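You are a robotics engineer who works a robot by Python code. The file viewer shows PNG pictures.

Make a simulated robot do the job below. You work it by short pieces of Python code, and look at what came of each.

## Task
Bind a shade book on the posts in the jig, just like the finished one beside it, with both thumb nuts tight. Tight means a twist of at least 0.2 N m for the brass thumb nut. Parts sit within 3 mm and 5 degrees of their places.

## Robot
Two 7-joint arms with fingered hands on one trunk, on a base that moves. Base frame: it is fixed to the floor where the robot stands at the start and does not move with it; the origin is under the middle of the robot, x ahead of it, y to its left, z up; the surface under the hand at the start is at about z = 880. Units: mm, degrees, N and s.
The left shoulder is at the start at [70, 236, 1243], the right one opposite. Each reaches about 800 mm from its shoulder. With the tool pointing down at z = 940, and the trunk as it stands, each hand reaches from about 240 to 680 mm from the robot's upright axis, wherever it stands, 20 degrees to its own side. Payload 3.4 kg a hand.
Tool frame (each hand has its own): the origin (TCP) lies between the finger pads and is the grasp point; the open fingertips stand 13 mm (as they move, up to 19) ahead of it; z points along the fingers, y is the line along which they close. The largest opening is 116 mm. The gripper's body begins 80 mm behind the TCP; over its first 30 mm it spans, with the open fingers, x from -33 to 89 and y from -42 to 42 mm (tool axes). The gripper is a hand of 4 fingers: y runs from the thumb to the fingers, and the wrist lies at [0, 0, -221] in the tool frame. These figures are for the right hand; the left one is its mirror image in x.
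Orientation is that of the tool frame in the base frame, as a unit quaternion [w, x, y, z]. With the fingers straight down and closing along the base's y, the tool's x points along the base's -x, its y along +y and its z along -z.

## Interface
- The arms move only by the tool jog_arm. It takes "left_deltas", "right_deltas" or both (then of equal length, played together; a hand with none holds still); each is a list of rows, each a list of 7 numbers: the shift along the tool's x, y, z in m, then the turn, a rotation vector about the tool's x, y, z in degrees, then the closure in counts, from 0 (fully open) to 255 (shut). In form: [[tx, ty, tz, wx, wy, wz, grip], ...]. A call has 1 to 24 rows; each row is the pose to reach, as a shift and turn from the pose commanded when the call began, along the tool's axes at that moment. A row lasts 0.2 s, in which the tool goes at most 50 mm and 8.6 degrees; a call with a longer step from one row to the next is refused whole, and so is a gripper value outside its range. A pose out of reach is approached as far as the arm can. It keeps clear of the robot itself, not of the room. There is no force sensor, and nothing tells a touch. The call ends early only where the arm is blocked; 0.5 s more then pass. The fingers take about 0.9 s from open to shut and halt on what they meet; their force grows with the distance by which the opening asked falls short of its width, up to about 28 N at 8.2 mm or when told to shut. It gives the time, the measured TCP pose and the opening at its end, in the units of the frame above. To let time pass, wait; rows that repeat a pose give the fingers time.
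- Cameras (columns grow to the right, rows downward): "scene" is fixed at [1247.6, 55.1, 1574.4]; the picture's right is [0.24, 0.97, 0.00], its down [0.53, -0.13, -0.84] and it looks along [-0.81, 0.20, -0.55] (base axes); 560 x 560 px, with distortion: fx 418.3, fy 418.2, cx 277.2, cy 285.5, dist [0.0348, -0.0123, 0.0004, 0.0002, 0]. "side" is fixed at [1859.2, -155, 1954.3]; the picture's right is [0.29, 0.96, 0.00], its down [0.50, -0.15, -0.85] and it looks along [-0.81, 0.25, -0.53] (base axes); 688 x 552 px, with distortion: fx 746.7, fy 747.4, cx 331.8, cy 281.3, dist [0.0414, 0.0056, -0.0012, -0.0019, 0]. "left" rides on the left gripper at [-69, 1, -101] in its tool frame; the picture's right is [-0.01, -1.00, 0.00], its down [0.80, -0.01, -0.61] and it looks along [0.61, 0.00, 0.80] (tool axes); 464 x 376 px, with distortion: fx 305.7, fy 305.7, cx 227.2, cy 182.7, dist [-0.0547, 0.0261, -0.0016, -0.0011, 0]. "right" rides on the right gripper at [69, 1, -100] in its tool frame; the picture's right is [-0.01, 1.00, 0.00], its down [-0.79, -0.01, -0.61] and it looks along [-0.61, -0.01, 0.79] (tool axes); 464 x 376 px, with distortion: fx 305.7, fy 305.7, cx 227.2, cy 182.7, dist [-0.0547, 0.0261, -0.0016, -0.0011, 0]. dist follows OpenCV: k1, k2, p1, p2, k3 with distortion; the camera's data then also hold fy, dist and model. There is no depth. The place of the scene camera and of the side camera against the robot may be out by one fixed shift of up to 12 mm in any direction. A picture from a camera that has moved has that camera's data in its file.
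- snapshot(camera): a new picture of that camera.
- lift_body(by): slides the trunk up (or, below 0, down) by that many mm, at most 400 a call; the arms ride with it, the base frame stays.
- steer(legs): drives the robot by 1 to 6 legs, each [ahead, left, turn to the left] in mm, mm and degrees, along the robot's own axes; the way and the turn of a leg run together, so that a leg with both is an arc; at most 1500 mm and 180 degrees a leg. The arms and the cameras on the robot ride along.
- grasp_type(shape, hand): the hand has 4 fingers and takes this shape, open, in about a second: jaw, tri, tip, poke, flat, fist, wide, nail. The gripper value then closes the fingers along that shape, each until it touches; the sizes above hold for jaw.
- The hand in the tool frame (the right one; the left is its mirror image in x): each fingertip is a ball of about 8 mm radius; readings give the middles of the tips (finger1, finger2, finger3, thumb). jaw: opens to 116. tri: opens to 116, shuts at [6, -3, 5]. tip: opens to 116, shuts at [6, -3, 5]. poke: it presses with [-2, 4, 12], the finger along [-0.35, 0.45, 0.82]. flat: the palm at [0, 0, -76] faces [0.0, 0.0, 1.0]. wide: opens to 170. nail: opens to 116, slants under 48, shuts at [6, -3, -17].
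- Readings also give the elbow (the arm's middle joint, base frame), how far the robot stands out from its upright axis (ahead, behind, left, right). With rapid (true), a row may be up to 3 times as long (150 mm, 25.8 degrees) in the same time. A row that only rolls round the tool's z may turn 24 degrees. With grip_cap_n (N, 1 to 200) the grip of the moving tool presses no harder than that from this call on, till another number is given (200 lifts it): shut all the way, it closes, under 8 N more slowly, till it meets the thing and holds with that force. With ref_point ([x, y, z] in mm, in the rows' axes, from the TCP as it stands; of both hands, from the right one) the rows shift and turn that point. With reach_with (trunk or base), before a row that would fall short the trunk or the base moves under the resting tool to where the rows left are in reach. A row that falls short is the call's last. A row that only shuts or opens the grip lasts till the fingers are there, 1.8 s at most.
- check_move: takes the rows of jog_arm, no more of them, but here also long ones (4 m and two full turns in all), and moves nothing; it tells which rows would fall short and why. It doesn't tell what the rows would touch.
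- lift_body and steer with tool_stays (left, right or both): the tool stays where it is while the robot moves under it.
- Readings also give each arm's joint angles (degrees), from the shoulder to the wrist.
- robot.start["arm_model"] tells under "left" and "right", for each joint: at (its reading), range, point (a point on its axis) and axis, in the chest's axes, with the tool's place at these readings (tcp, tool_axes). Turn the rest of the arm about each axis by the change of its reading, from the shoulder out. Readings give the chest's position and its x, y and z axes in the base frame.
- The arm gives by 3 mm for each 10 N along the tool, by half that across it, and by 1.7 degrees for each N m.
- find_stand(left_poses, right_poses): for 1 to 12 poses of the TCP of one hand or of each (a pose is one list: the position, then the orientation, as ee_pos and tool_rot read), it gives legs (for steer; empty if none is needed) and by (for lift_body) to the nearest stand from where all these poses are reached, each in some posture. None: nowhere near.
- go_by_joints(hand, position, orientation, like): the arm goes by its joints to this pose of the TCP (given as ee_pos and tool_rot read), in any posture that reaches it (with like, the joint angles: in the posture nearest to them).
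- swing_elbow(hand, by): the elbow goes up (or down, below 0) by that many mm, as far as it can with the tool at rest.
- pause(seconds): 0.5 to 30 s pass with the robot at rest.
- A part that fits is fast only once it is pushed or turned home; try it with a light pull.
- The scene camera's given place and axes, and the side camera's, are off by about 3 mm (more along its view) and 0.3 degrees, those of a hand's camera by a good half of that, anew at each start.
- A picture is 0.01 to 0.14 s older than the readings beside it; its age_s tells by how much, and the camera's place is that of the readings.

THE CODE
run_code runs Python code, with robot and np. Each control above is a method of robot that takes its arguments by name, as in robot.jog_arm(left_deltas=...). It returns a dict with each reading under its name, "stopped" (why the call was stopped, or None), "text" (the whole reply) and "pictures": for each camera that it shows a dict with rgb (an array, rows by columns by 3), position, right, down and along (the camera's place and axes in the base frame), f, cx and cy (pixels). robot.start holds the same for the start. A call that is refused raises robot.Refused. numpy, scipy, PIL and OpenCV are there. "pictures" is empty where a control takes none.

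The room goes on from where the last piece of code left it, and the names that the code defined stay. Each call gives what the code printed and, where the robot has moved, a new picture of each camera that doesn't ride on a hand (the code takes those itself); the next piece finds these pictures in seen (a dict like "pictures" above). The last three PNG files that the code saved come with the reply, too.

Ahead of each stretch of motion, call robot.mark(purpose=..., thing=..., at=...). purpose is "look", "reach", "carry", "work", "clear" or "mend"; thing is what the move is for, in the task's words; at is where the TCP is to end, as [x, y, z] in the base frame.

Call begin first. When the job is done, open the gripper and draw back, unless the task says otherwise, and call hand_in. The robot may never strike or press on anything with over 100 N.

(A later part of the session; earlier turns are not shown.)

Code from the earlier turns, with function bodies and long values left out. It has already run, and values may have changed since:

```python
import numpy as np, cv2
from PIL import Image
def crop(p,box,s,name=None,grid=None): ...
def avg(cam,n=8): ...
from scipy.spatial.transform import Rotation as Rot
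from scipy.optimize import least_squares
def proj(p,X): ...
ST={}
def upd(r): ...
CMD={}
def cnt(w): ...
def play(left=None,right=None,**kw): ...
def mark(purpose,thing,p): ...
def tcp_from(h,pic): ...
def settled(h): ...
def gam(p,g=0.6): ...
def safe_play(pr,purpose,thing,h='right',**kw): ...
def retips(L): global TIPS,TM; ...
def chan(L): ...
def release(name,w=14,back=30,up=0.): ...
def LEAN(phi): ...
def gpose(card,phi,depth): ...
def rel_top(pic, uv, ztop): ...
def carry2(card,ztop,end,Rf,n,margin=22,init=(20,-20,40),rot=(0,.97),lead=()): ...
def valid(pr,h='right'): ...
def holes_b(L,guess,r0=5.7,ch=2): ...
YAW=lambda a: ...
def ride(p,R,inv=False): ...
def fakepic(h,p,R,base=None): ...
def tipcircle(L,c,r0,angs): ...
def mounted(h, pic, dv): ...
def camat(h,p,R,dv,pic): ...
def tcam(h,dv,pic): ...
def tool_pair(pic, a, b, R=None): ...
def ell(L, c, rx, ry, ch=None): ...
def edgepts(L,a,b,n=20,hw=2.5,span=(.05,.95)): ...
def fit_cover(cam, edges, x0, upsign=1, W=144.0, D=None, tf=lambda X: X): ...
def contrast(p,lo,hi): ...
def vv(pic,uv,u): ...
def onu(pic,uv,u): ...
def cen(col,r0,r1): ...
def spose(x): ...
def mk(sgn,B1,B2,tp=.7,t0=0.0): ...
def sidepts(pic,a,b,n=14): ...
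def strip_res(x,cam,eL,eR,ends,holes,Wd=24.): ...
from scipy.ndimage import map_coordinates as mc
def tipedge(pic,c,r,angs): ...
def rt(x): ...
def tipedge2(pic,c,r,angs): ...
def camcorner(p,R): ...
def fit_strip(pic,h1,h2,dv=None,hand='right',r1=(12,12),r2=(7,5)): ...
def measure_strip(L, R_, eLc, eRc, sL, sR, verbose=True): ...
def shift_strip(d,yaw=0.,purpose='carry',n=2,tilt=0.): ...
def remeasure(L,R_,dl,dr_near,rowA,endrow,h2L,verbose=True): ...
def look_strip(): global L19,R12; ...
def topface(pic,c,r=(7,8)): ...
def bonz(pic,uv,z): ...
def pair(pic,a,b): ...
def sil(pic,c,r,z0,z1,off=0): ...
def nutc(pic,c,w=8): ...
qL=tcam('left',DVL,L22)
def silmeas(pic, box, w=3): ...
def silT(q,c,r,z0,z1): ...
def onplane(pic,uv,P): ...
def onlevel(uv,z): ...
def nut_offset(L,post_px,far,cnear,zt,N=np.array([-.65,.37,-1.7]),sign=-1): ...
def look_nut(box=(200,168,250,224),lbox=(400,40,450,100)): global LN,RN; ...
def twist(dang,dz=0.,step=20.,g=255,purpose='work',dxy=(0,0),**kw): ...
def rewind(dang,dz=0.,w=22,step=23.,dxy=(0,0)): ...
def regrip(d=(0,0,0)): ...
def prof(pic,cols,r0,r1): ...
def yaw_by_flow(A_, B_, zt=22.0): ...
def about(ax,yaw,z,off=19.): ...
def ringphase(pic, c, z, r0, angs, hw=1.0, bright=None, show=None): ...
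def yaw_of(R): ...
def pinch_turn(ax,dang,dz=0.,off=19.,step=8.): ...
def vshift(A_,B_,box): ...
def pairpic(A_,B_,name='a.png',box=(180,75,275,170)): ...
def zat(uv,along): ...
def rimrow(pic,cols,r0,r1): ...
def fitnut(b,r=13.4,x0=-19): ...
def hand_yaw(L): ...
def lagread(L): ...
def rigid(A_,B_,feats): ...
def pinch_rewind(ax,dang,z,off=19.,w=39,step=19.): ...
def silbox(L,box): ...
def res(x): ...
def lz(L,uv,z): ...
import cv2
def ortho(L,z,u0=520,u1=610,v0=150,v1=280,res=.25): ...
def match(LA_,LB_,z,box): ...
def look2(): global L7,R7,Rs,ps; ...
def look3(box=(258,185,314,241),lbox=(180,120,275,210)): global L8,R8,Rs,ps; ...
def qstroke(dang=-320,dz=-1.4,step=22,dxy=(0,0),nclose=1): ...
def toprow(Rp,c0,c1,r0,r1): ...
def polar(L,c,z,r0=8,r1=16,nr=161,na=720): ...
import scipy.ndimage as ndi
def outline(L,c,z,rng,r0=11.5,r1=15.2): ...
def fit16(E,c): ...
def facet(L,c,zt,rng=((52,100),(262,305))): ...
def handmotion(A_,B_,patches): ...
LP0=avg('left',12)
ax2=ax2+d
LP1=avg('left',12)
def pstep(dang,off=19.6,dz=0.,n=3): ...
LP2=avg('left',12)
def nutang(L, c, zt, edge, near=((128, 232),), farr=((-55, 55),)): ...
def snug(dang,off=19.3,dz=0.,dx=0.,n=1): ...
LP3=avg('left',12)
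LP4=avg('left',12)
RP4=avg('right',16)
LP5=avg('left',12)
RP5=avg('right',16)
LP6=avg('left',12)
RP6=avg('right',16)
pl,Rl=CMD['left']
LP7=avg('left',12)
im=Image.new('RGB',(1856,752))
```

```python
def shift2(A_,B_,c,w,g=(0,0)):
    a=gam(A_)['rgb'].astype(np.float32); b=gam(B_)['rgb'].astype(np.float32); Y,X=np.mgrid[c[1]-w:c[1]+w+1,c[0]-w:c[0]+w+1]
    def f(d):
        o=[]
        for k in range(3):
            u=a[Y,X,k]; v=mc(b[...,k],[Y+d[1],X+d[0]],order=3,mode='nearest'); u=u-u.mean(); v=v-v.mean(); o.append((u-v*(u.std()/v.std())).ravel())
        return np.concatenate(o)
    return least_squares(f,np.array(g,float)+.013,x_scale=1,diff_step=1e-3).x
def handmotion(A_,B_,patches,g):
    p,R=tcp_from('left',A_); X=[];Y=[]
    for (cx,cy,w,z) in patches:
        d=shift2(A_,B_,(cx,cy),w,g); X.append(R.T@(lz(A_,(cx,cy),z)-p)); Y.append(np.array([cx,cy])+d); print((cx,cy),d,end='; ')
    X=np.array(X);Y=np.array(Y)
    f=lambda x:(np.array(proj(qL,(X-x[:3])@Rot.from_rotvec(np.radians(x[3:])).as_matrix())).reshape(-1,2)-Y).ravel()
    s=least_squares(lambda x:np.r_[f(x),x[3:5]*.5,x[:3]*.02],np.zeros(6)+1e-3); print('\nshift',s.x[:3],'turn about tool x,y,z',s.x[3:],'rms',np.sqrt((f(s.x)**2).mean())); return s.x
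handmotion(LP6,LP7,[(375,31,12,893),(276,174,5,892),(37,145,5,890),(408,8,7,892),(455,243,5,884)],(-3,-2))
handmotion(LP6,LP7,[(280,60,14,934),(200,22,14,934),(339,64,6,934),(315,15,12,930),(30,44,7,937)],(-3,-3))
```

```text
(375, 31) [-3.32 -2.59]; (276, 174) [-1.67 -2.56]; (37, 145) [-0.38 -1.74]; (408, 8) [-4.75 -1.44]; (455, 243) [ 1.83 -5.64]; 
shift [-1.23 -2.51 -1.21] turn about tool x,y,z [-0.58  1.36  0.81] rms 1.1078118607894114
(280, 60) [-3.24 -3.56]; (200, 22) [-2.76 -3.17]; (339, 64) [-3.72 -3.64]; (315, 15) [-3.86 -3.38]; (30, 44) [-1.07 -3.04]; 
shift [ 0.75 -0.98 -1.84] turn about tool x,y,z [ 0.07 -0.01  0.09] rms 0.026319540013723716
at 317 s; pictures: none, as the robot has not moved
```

```python
x=fitnut(np.array([187.4,260.1,80.7,156.5])); print(x)
pl,Rl=CMD['left']; axn=pl+Rl@np.array([x[0],x[1],0]); print(axn,ax2)
def swing(ax,y1,z,off=19.,w=36,step=8.2):
    pl,Rl=CMD['left']; y0=yaw_of(Rl); n=int(np.ceil(abs(y1-y0)/step)); ww=np.ones(n+1); ww[0]=.55; ww[-1]=.45; t=np.cumsum(ww)/ww.sum()
    e0=pl-about(ax,y0,pl[2],off)[0]; pr=[]
    for s in t:
        p,R=about(ax,y0+(y1-y0)*s,pl[2]+(z-pl[2])*s,off); pr.append((p+e0*(1-s),R,cnt(w)))
    return safe_play(pr,'work','brass thumb nut',h='left')
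axn=(axn*.5+ax2*.5); swing(axn,-66,953.5,off=18.8)
LQ0=avg('left',12); RQ0=avg('right',16); print(ST['left_fingertips'])
pairpic(LP7,LQ0,box=(180,75,275,170))
```

```text
[-20.25   0.64  -1.26  12.28]
[589.21 235.89 953.3 ] [589.12 236.25   0.  ]
left at [579.82 251.4  954.6 ] err [-1.7  -1.84  1.1 ] roterr [-0.01  0.16 -0.03] open 34.7 q [97.7, 43.3, -110.4, 115.7, -91.4, 74.0, -70.6] t 320.3
[[-20.1, 26.5, 5.0], [19.6, 25.6, 4.5], [19.6, -26.3, 4.5], [-18.2, -25.7, 5.6]]
at 320 s; pictures: scene, side, a.png
```

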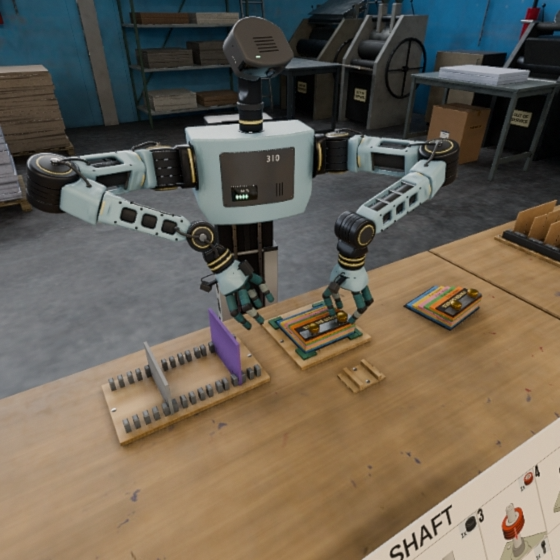

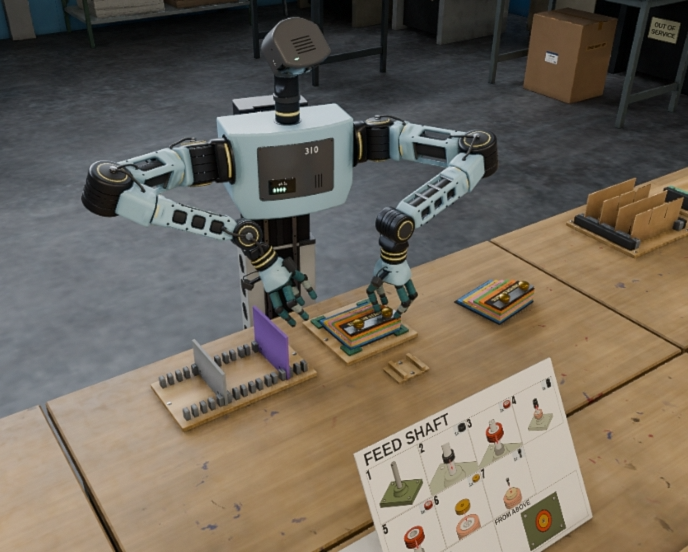

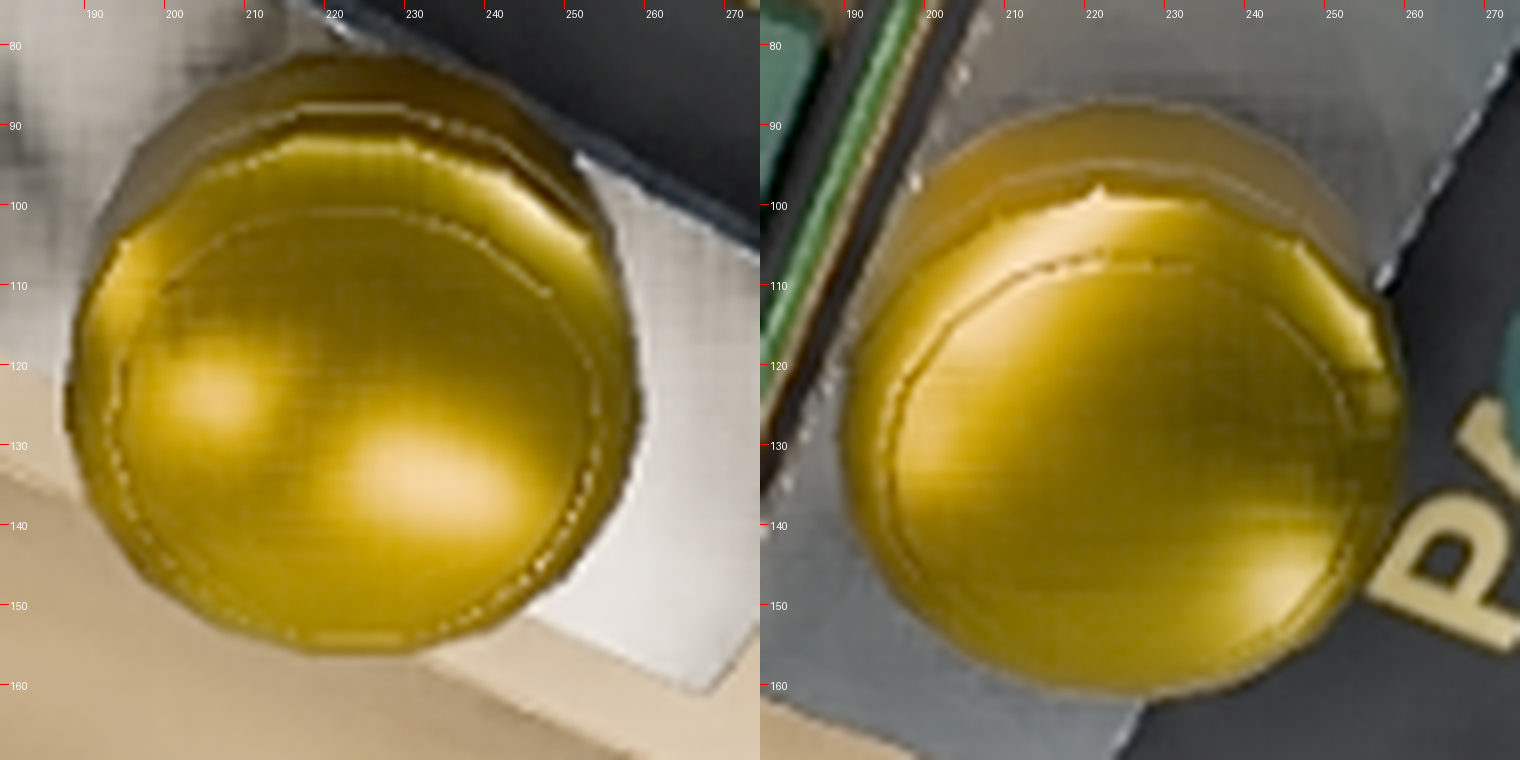

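```python
pl,Rl=CMD['left']; p1=pl+Rl@np.array([.9,.2,0])
mark('work','brass thumb nut',p1); play(left=[(p1,Rl,cnt(33)),(p1,Rl,255)]); print(ST['left_fingertips'])
r=upd(robot.pause(seconds=2.2)); print(ST['left_fingertips'],ST['t'])
LQ1=avg('left',12); RQ1=avg('right',16)
pairpic(LQ0,LQ1,box=(180,75,275,170)); print(vshift(RQ0,RQ1,(212,176,246,203)))
```

```text
left at [579.02 253.21 952.8 ] err [-2.32 -0.93 -0.7 ] roterr [-0.1   0.24  0.07] open 16.8 q [97.6, 43.5, -110.5, 115.9, -91.5, 74.0, -70.5] t 321.7
[[-18.8, 21.2, 4.0], [18.9, 8.1, 5.0], [19.4, -9.8, 5.3], [-18.4, -20.1, 4.6]]
[[-19.6, 19.0, 3.3], [19.3, 4.6, 2.3], [18.7, -5.7, 3.6], [-19.4, -16.7, 4.4]] 323.9
[-0.04  0.25]
at 324 s; pictures: scene, side, a.png
```

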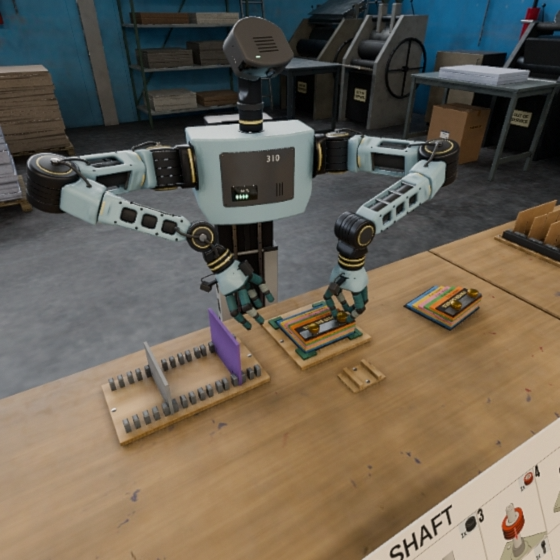

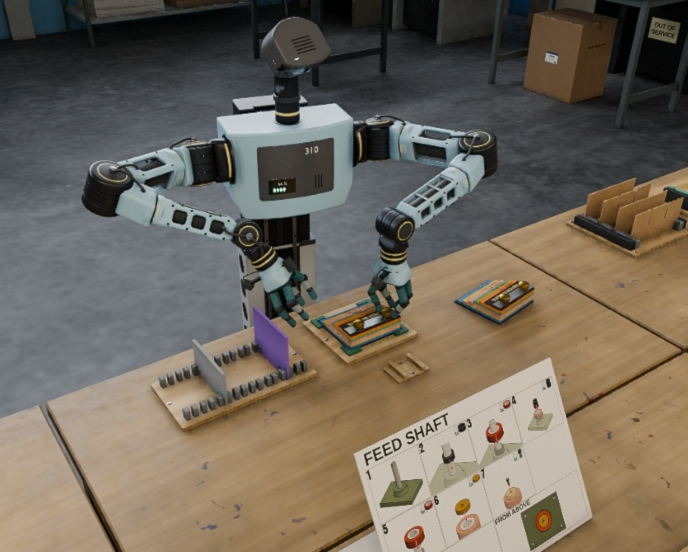

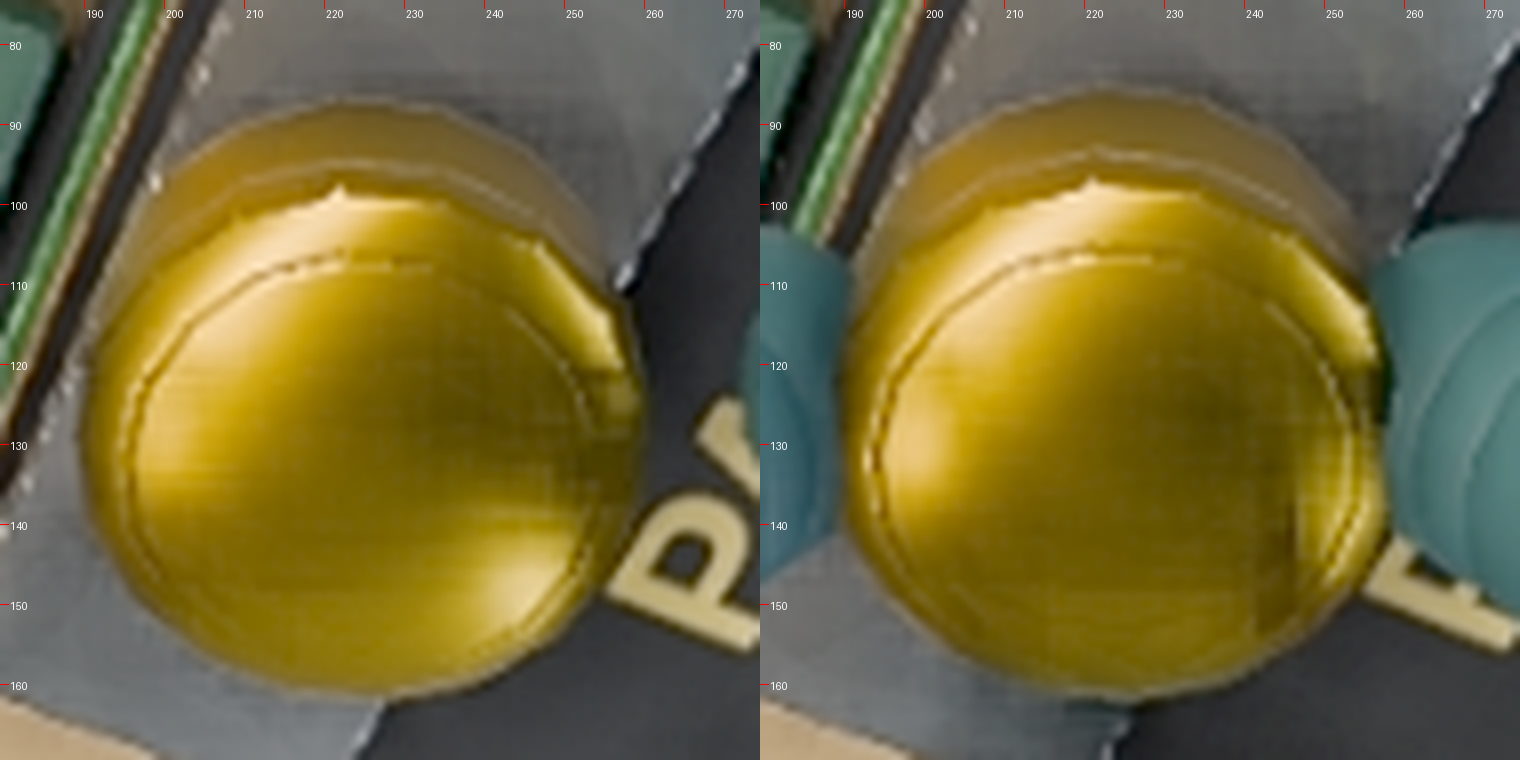

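```python
snug(-17,off=18.3,dx=.6)
LQ2=avg('left',12); RQ2=avg('right',16); print(ST['left_fingertips'])
pairpic(LQ1,LQ2,box=(180,75,275,170)); print(vshift(RQ1,RQ2,(212,176,246,203)),vshift(RQ1,RQ2,(320,45,350,75))); lagread(LQ2)
```

```text
left at [584.19 253.73 952.1 ] err [-2.29 -2.46 -1.4 ] roterr [0.34 0.13 0.28] open 14.8 q [97.2, 43.6, -110.2, 115.1, -91.7, 74.3, -88.2] t 324.5
[[-19.6, 19.0, 3.3], [19.3, 4.6, 2.3], [18.7, -5.7, 3.6], [-20.9, -17.1, 3.9]]
[1.29 0.48] [1.15 1.38]
lag 0.34 0.28 err in tool [-1.7  -3.06  1.98]
at 325 s; pictures: scene, side, a.png
```

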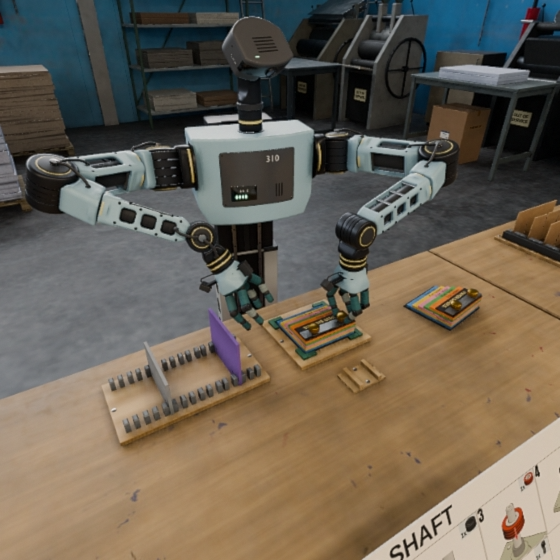

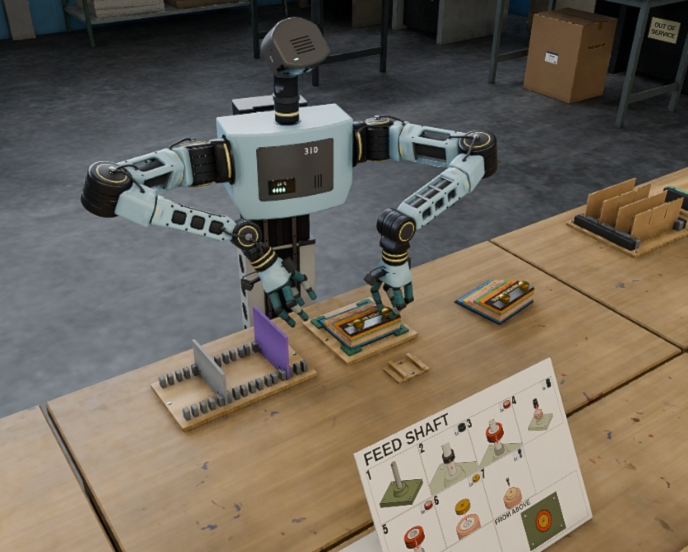

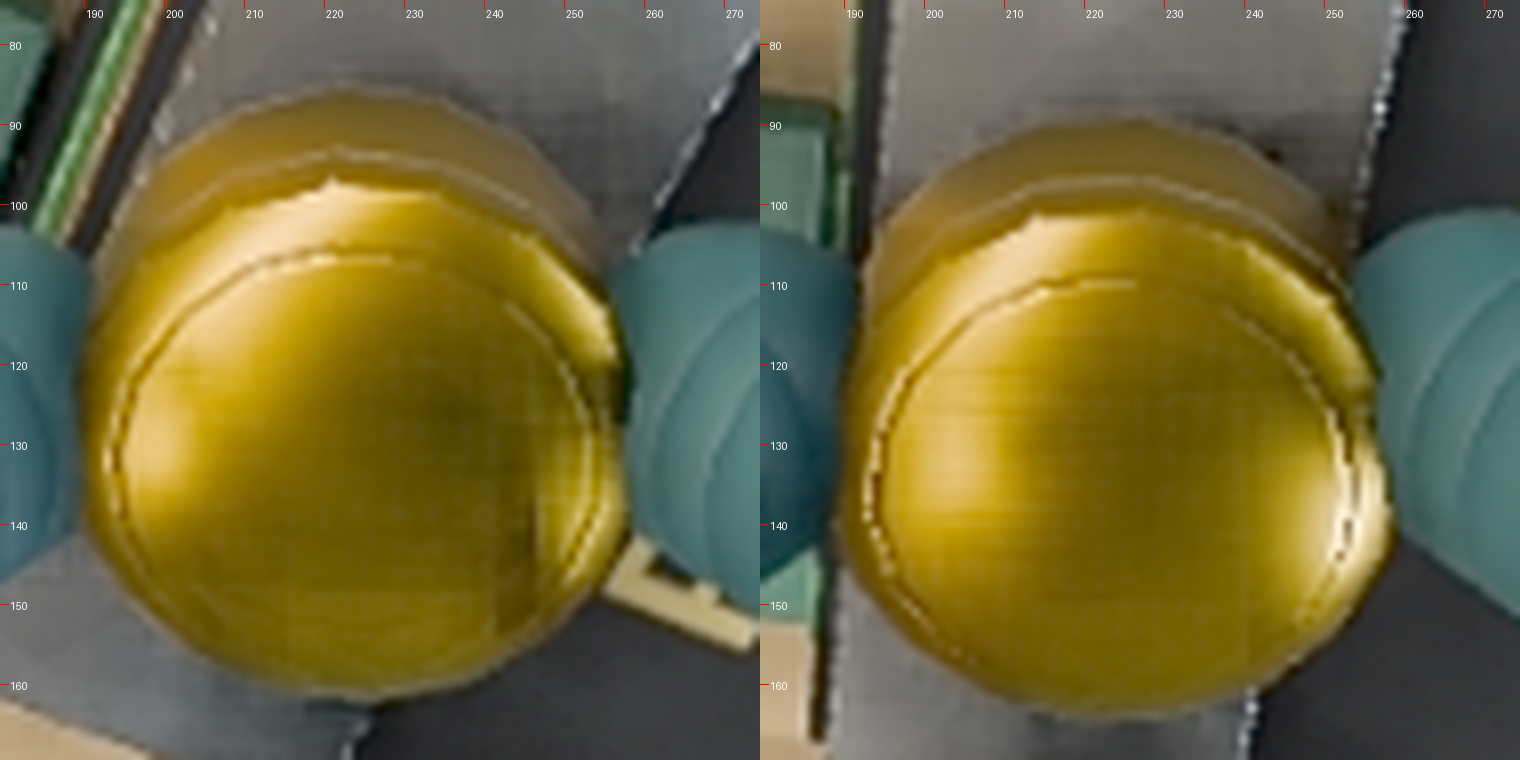

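```python
snug(-17,off=18.9,dx=1.8)
LQ3=avg('left',12); RQ3=avg('right',16); print(ST['left_fingertips'])
pairpic(LQ2,LQ3,box=(180,75,275,170)); print(vshift(RQ2,RQ3,(212,176,246,203)),vshift(RQ2,RQ3,(320,45,350,75))); lagread(LQ3)
```

```text
left at [589.49 255.36 952.5 ] err [-2.88 -2.45 -1.  ] roterr [0.02 0.41 0.23] open 14.7 q [96.8, 44.0, -109.8, 114.1, -91.5, 74.3, -106.5] t 325.5
[[-19.6, 19.0, 3.3], [19.3, 4.6, 2.3], [18.7, -5.7, 3.6], [-18.8, -17.1, 4.3]]
[-0.88 -0.27] [-0.93 -0.89]
lag 0.3 0.23 err in tool [-2.8  -3.45  1.87]
at 325 s; pictures: scene, side, a.png
```

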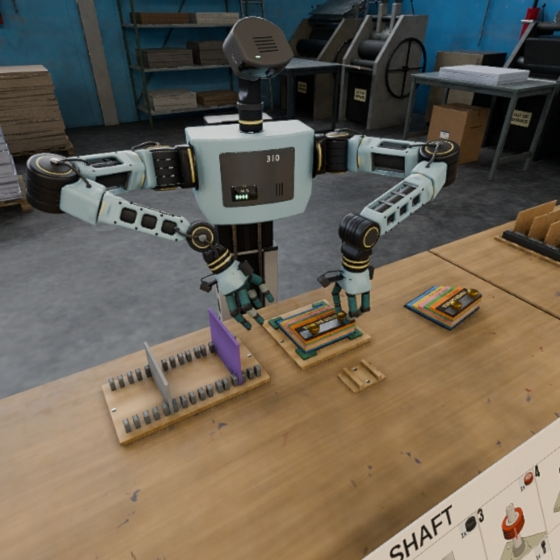

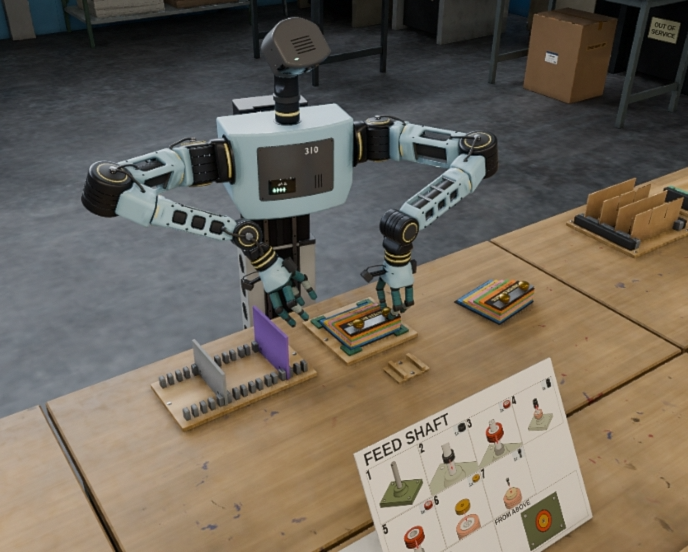

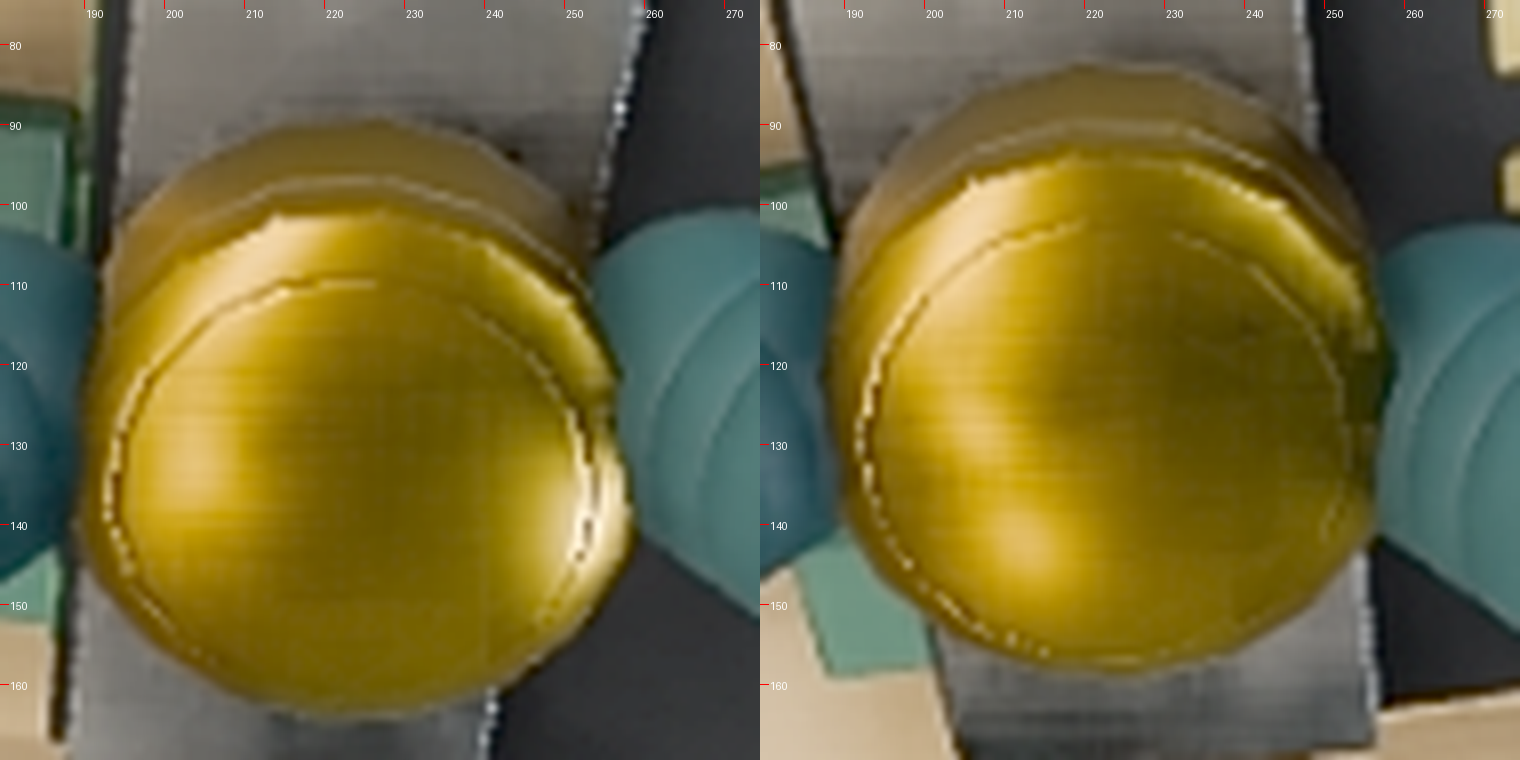

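```python
def ringpts(L,c,z,rng,r0,r1):
    P,a,rr=polar(L,c,z,r0,r1,int((r1-r0)*25)+1); I=P[...,:2].mean(2); I=ndi.gaussian_filter(I,(4,2),order=(2,0),mode='nearest')*-1; out=[]
    for j in range(len(a)):
        d=np.degrees(a[j])
        if rng[0]<=d<=rng[1]:
            i=I[:,j].argmax()
            if 2<i<len(rr)-3: out.append((a[j],rr[i]))
    o=np.array(out); return np.c_[c[0]+o[:,1]*np.cos(o[:,0]),c[1]+o[:,1]*np.sin(o[:,0])]
def fitN(E,c,N,r=13.5):
    h=np.pi/N
    def f(x):
        d=E-x[:2]; an=np.arctan2(d[:,1],d[:,0]); ph=(an-x[2])%(2*h)-h
        return np.r_[np.hypot(*d.T)*np.cos(ph)-x[3]*np.cos(h),2*(x[3]-r)]
    S=[least_squares(f,[c[0],c[1],p,r],loss='soft_l1',f_scale=.06) for p in np.arange(6)*h/3]; s=min(S,key=lambda s:s.cost)
    return s.x[:2],np.degrees(s.x[2])%(360/N),s.cost
def stripang(L,z=15):
    p,R=tcp_from('left',L); g=cv2.cvtColor(gam(L)['rgb'],cv2.COLOR_RGB2GRAY); return yaw_of(R)
rows=[]
for nm,L,c in (('P0',LP0,(-18,-.8)),('P1',LP1,(-20.2,-.4)),('P2',LP2,(-19.2,0)),('P3',LP3,(-18.8,.3)),('P4',LP4,(-17.7,0)),('P5',LP5,(-18.3,-.3)),('P6',LP6,(-18.7,-.2)),('P7',LP7,(-20.2,.6)),('Q0',LQ0,(-17.4,.3)),('Q1',LQ1,(-17.9,.6)),('Q2',LQ2,(-16.6,.6)),('Q3',LQ3,(-19.4,.8))):
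    E=ringpts(L,c,4.0,(135,225),12.4,14.4); y=stripang(L)
    o=[fitN(E,c,N) for N in (16,18,20)]
    print(nm,'yaw',round(y,1),'cost',[round(q[2],2) for q in o],'centre',o[1][0],'phase',round(o[1][1],1),'world',round((o[1][1]-y)%20,1))
P,a,rr=polar(LQ3,(-19.4,.8),4.0,10,17); Image.fromarray(np.clip(P[:,220:500],0,255).astype(np.uint8)).resize((1400,644)).save('a.png')
```

```text
P0 yaw -71.8 cost [np.float64(0.35), np.float64(0.15), np.float64(0.23)] centre [-17.92  -0.8 ] phase 8.6 world 0.4
P1 yaw -71.7 cost [np.float64(0.39), np.float64(0.18), np.float64(0.33)] centre [-20.21  -0.5 ] phase 9.2 world 0.9
P2 yaw -82.9 cost [np.float64(0.44), np.float64(0.15), np.float64(0.26)] centre [-19.08  -0.06] phase 0.9 world 3.8
P3 yaw -100.1 cost [np.float64(0.29), np.float64(0.12), np.float64(0.19)] centre [-18.79   0.11] phase 0.0 world 0.2
P4 yaw -117.1 cost [np.float64(0.31), np.float64(0.16), np.float64(0.28)] centre [-17.17  -0.29] phase 14.9 world 12.0
P5 yaw -134.0 cost [np.float64(0.38), np.float64(0.23), np.float64(0.35)] centre [-18.05  -0.53] phase 12.1 world 6.1
P6 yaw -151.9 cost [np.float64(0.21), np.float64(0.17), np.float64(0.36)] centre [-18.66  -0.41] phase 9.6 world 1.5
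P7 yaw -152.0 cost [np.float64(0.43), np.float64(0.19), np.float64(0.28)] centre [-20.32   0.6 ] phase 8.9 world 0.9
Q0 yaw -65.9 cost [np.float64(0.3), np.float64(0.22), np.float64(0.32)] centre [-17.51   0.19] phase 16.9 world 2.8
Q1 yaw -65.9 cost [np.float64(0.29), np.float64(0.19), np.float64(0.3)] centre [-17.83   0.54] phase 16.0 world 1.9
Q2 yaw -82.7 cost [np.float64(0.33), np.float64(0.21), np.float64(0.37)] centre [-16.73   0.65] phase 6.2 world 8.9
Q3 yaw -99.7 cost [np.float64(0.17), np.float64(0.09), np.float64(0.24)] centre [-19.16   0.83] phase 13.8 world 13.5
at 325 s; pictures: a.png
```

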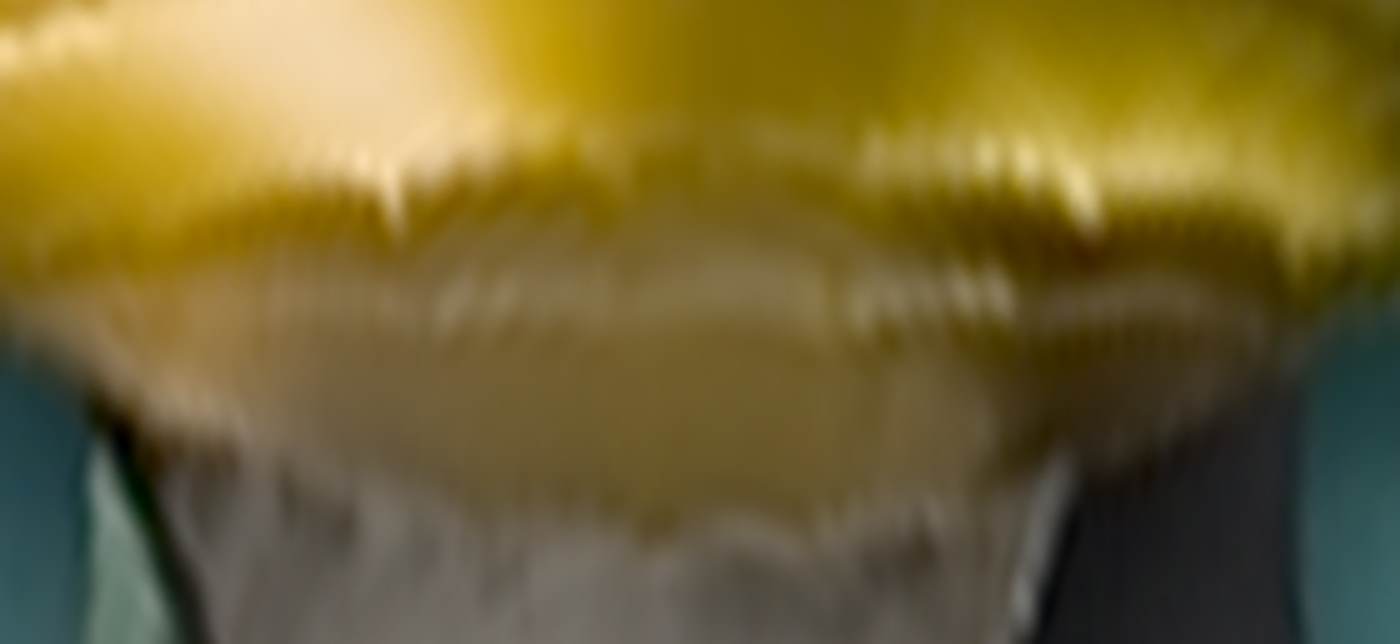

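```python
def nutread(L,c,z=4.0):
    y=stripang(L); E=ringpts(L,c,z,(135,225),12.4,14.4); o=fitN(E,c,18); E=ringpts(L,o[0],z,(135,225),12.7,14.1); o=fitN(E,o[0],18)
    print('yaw',round(y,1),'centre',o[0],'phase',round(o[1],1),'world',round((o[1]-y)%20,1),'cost',round(o[2],2)); return o[0]
nutread(LQ3,(-19.2,.8))
snug(-17,off=19.2,dx=0.)
LQ4=avg('left',12); RQ4=avg('right',16); print(ST['left_fingertips'])
pairpic(LQ3,LQ4,box=(180,75,275,170)); print(vshift(RQ3,RQ4,(212,176,246,203)),vshift(RQ3,RQ4,(320,45,350,75))); lagread(LQ4); nutread(LQ4,(-18.8,.6))
```

```text
yaw -99.7 centre [-19.12   0.82] phase 13.8 world 13.5 cost 0.09
left at [596.33 254.12 951.5 ] err [-1.43 -1.89 -2.  ] roterr [ 0.15 -0.06  0.37] open 14.7 q [97.2, 43.1, -110.5, 112.7, -91.2, 73.7, -123.9] t 326.5
[[-19.6, 19.0, 3.3], [19.3, 4.6, 2.3], [18.7, -5.7, 3.6], [-18.8, -17.1, 4.3]]
[-0.45 -0.07] [-0.2  -0.32]
lag 0.53 0.37 err in tool [-2.02 -1.36  2.78]
yaw -116.5 centre [-22.03   1.11] phase 12.4 world 8.9 cost 0.61
at 326 s; pictures: scene, side, a.png
```

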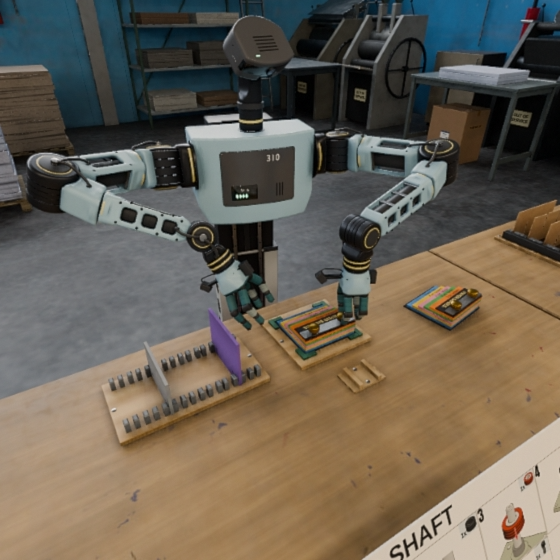

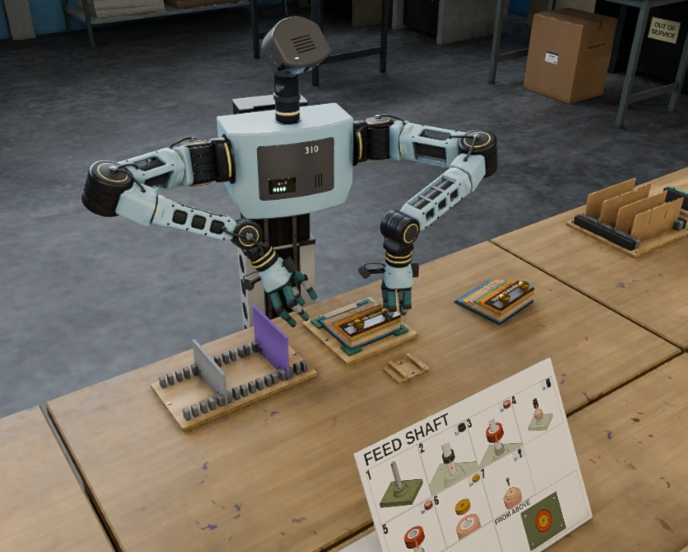

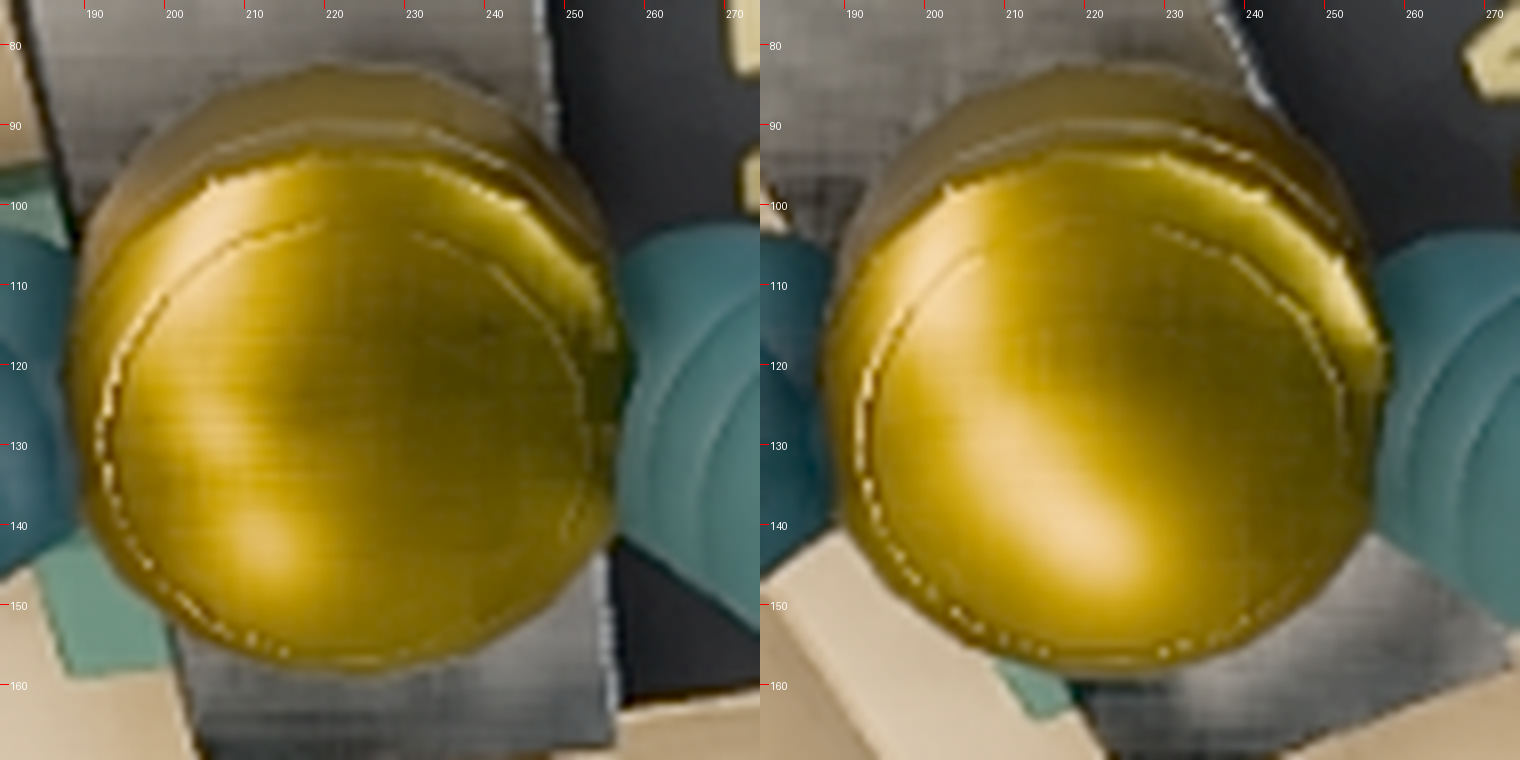

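```python
snug(-17,off=19.2,dx=0.)
LQ5=avg('left',12); RQ5=avg('right',16); print(ST['left_fingertips'])
pairpic(LQ4,LQ5,box=(180,75,275,170)); print(vshift(RQ4,RQ5,(212,176,246,203)),vshift(RQ4,RQ5,(320,45,350,75))); lagread(LQ5)
def nutread(L,c,z=4.0):
    y=stripang(L); E=ringpts(L,c,z,(135,225),12.7,14.1); o=fitN(E,c,18)
    print('yaw',round(y,1),'centre',o[0],'phase',round(o[1],1),'world',round((o[1]-y)%20,1),'cost',round(o[2],2)); return o[0]
nutread(LQ4,(-19.2,.8)); nutread(LQ5,(-19.2,.8))
```

```text
left at [608.94 260.53 951.  ] err [ 6.56  7.81 -2.5 ] roterr [ 0.36 -0.02  0.03] open 9.6 q [96.8, 42.6, -109.9, 110.7, -91.1, 74.5, -142.8] t 327.5
[[-19.3, 4.6, -0.6], [19.0, -5.3, -1.8], [19.0, -7.3, 5.2], [-16.9, -0.2, -3.7]]
[-2.16  0.68] [-0.49 -5.27]
lag 0.12 0.03 err in tool [ 9.68 -1.02  3.11]
yaw -116.5 centre [-19.27   0.96] phase 10.5 world 7.0 cost 0.07
yaw -133.9 centre [-19.39   0.58] phase 19.4 world 13.3 cost 0.39
at 328 s; pictures: scene, side, a.png
```

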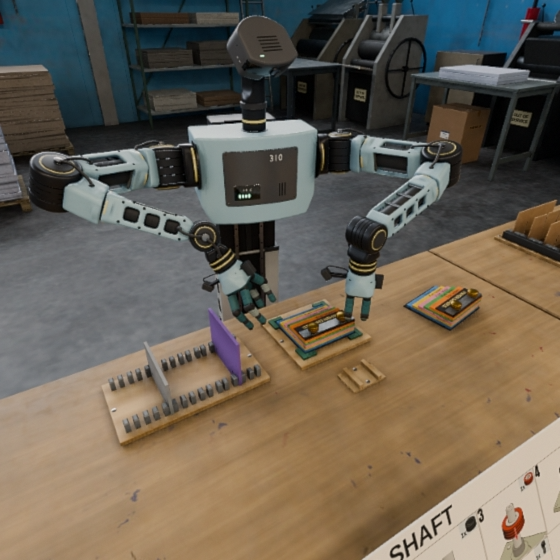

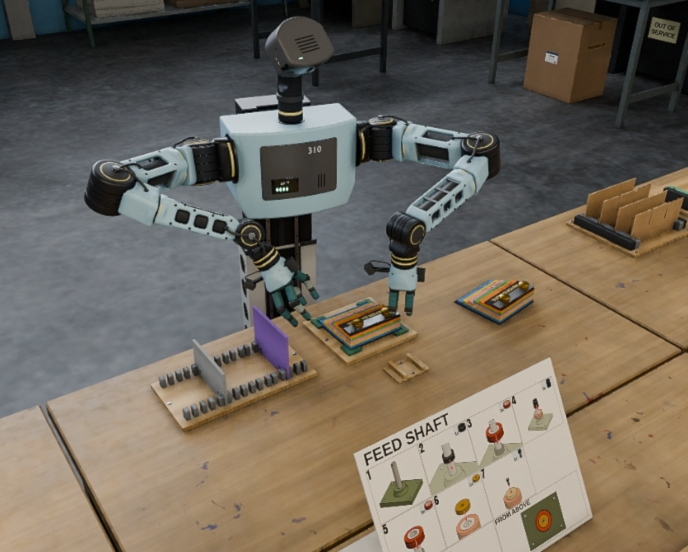

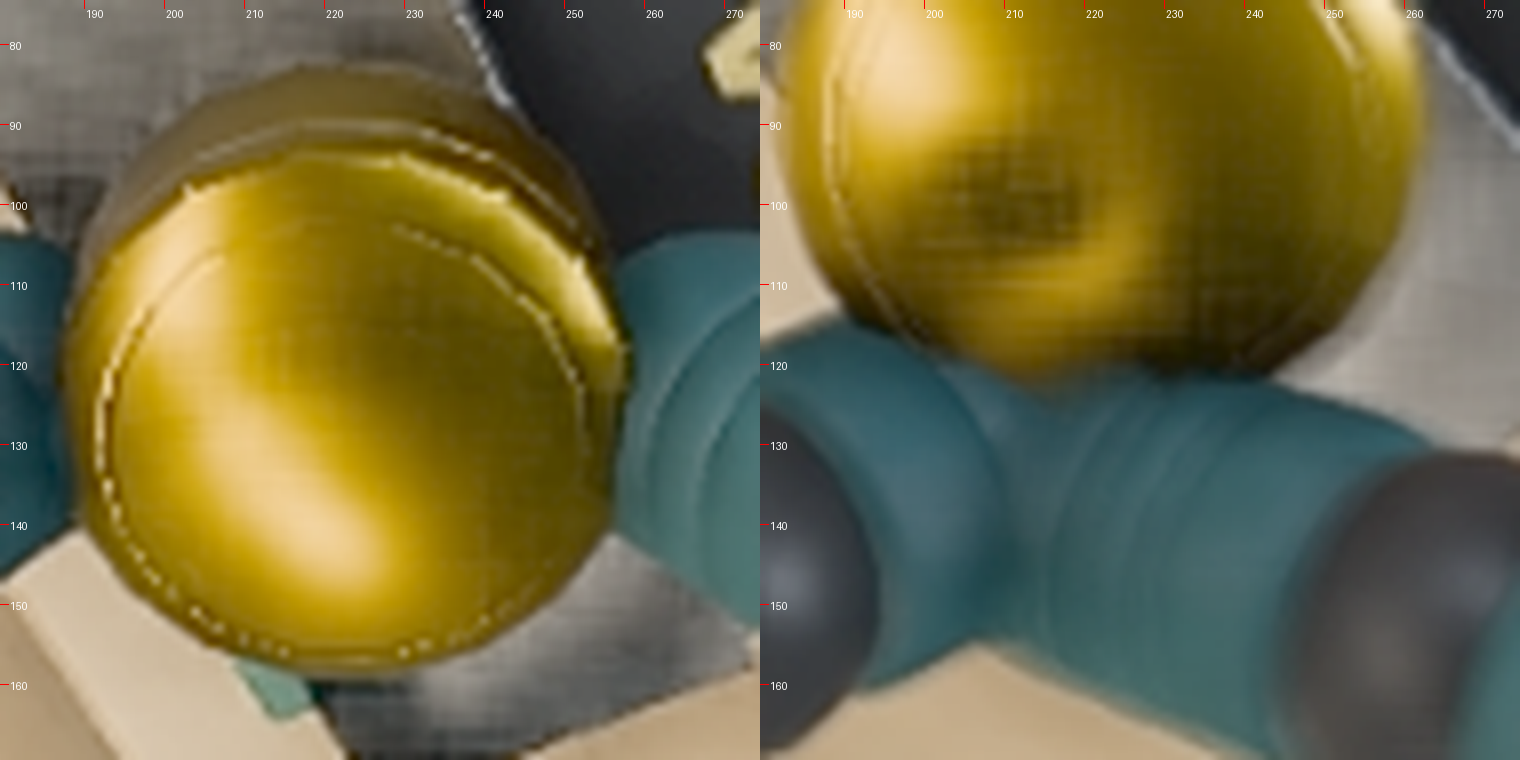

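```python
L9=avg('left',6); R9=avg('right',8)
im=Image.new('RGB',(1856,752)); im.paste(crop(gam(L9),(0,0,464,376),2),(0,0)); im.paste(crop(gam(R9),(140,0,420,228),3),(928,0)); im.save('a.png')
crop(gam(avg('side',6)),(290,270,430,380),10,'b.png')
print(settled('left')[0],CMD['left'][0],ST['robot x, y, heading'],ST['chest position'])
```

```text
[609.05 261.51 951.49] [602.38 252.72 953.5 ] [83.9, 252.0, 3.2] [88.6, 258.2, 1243.3]
at 328 s; pictures: a.png, b.png
```

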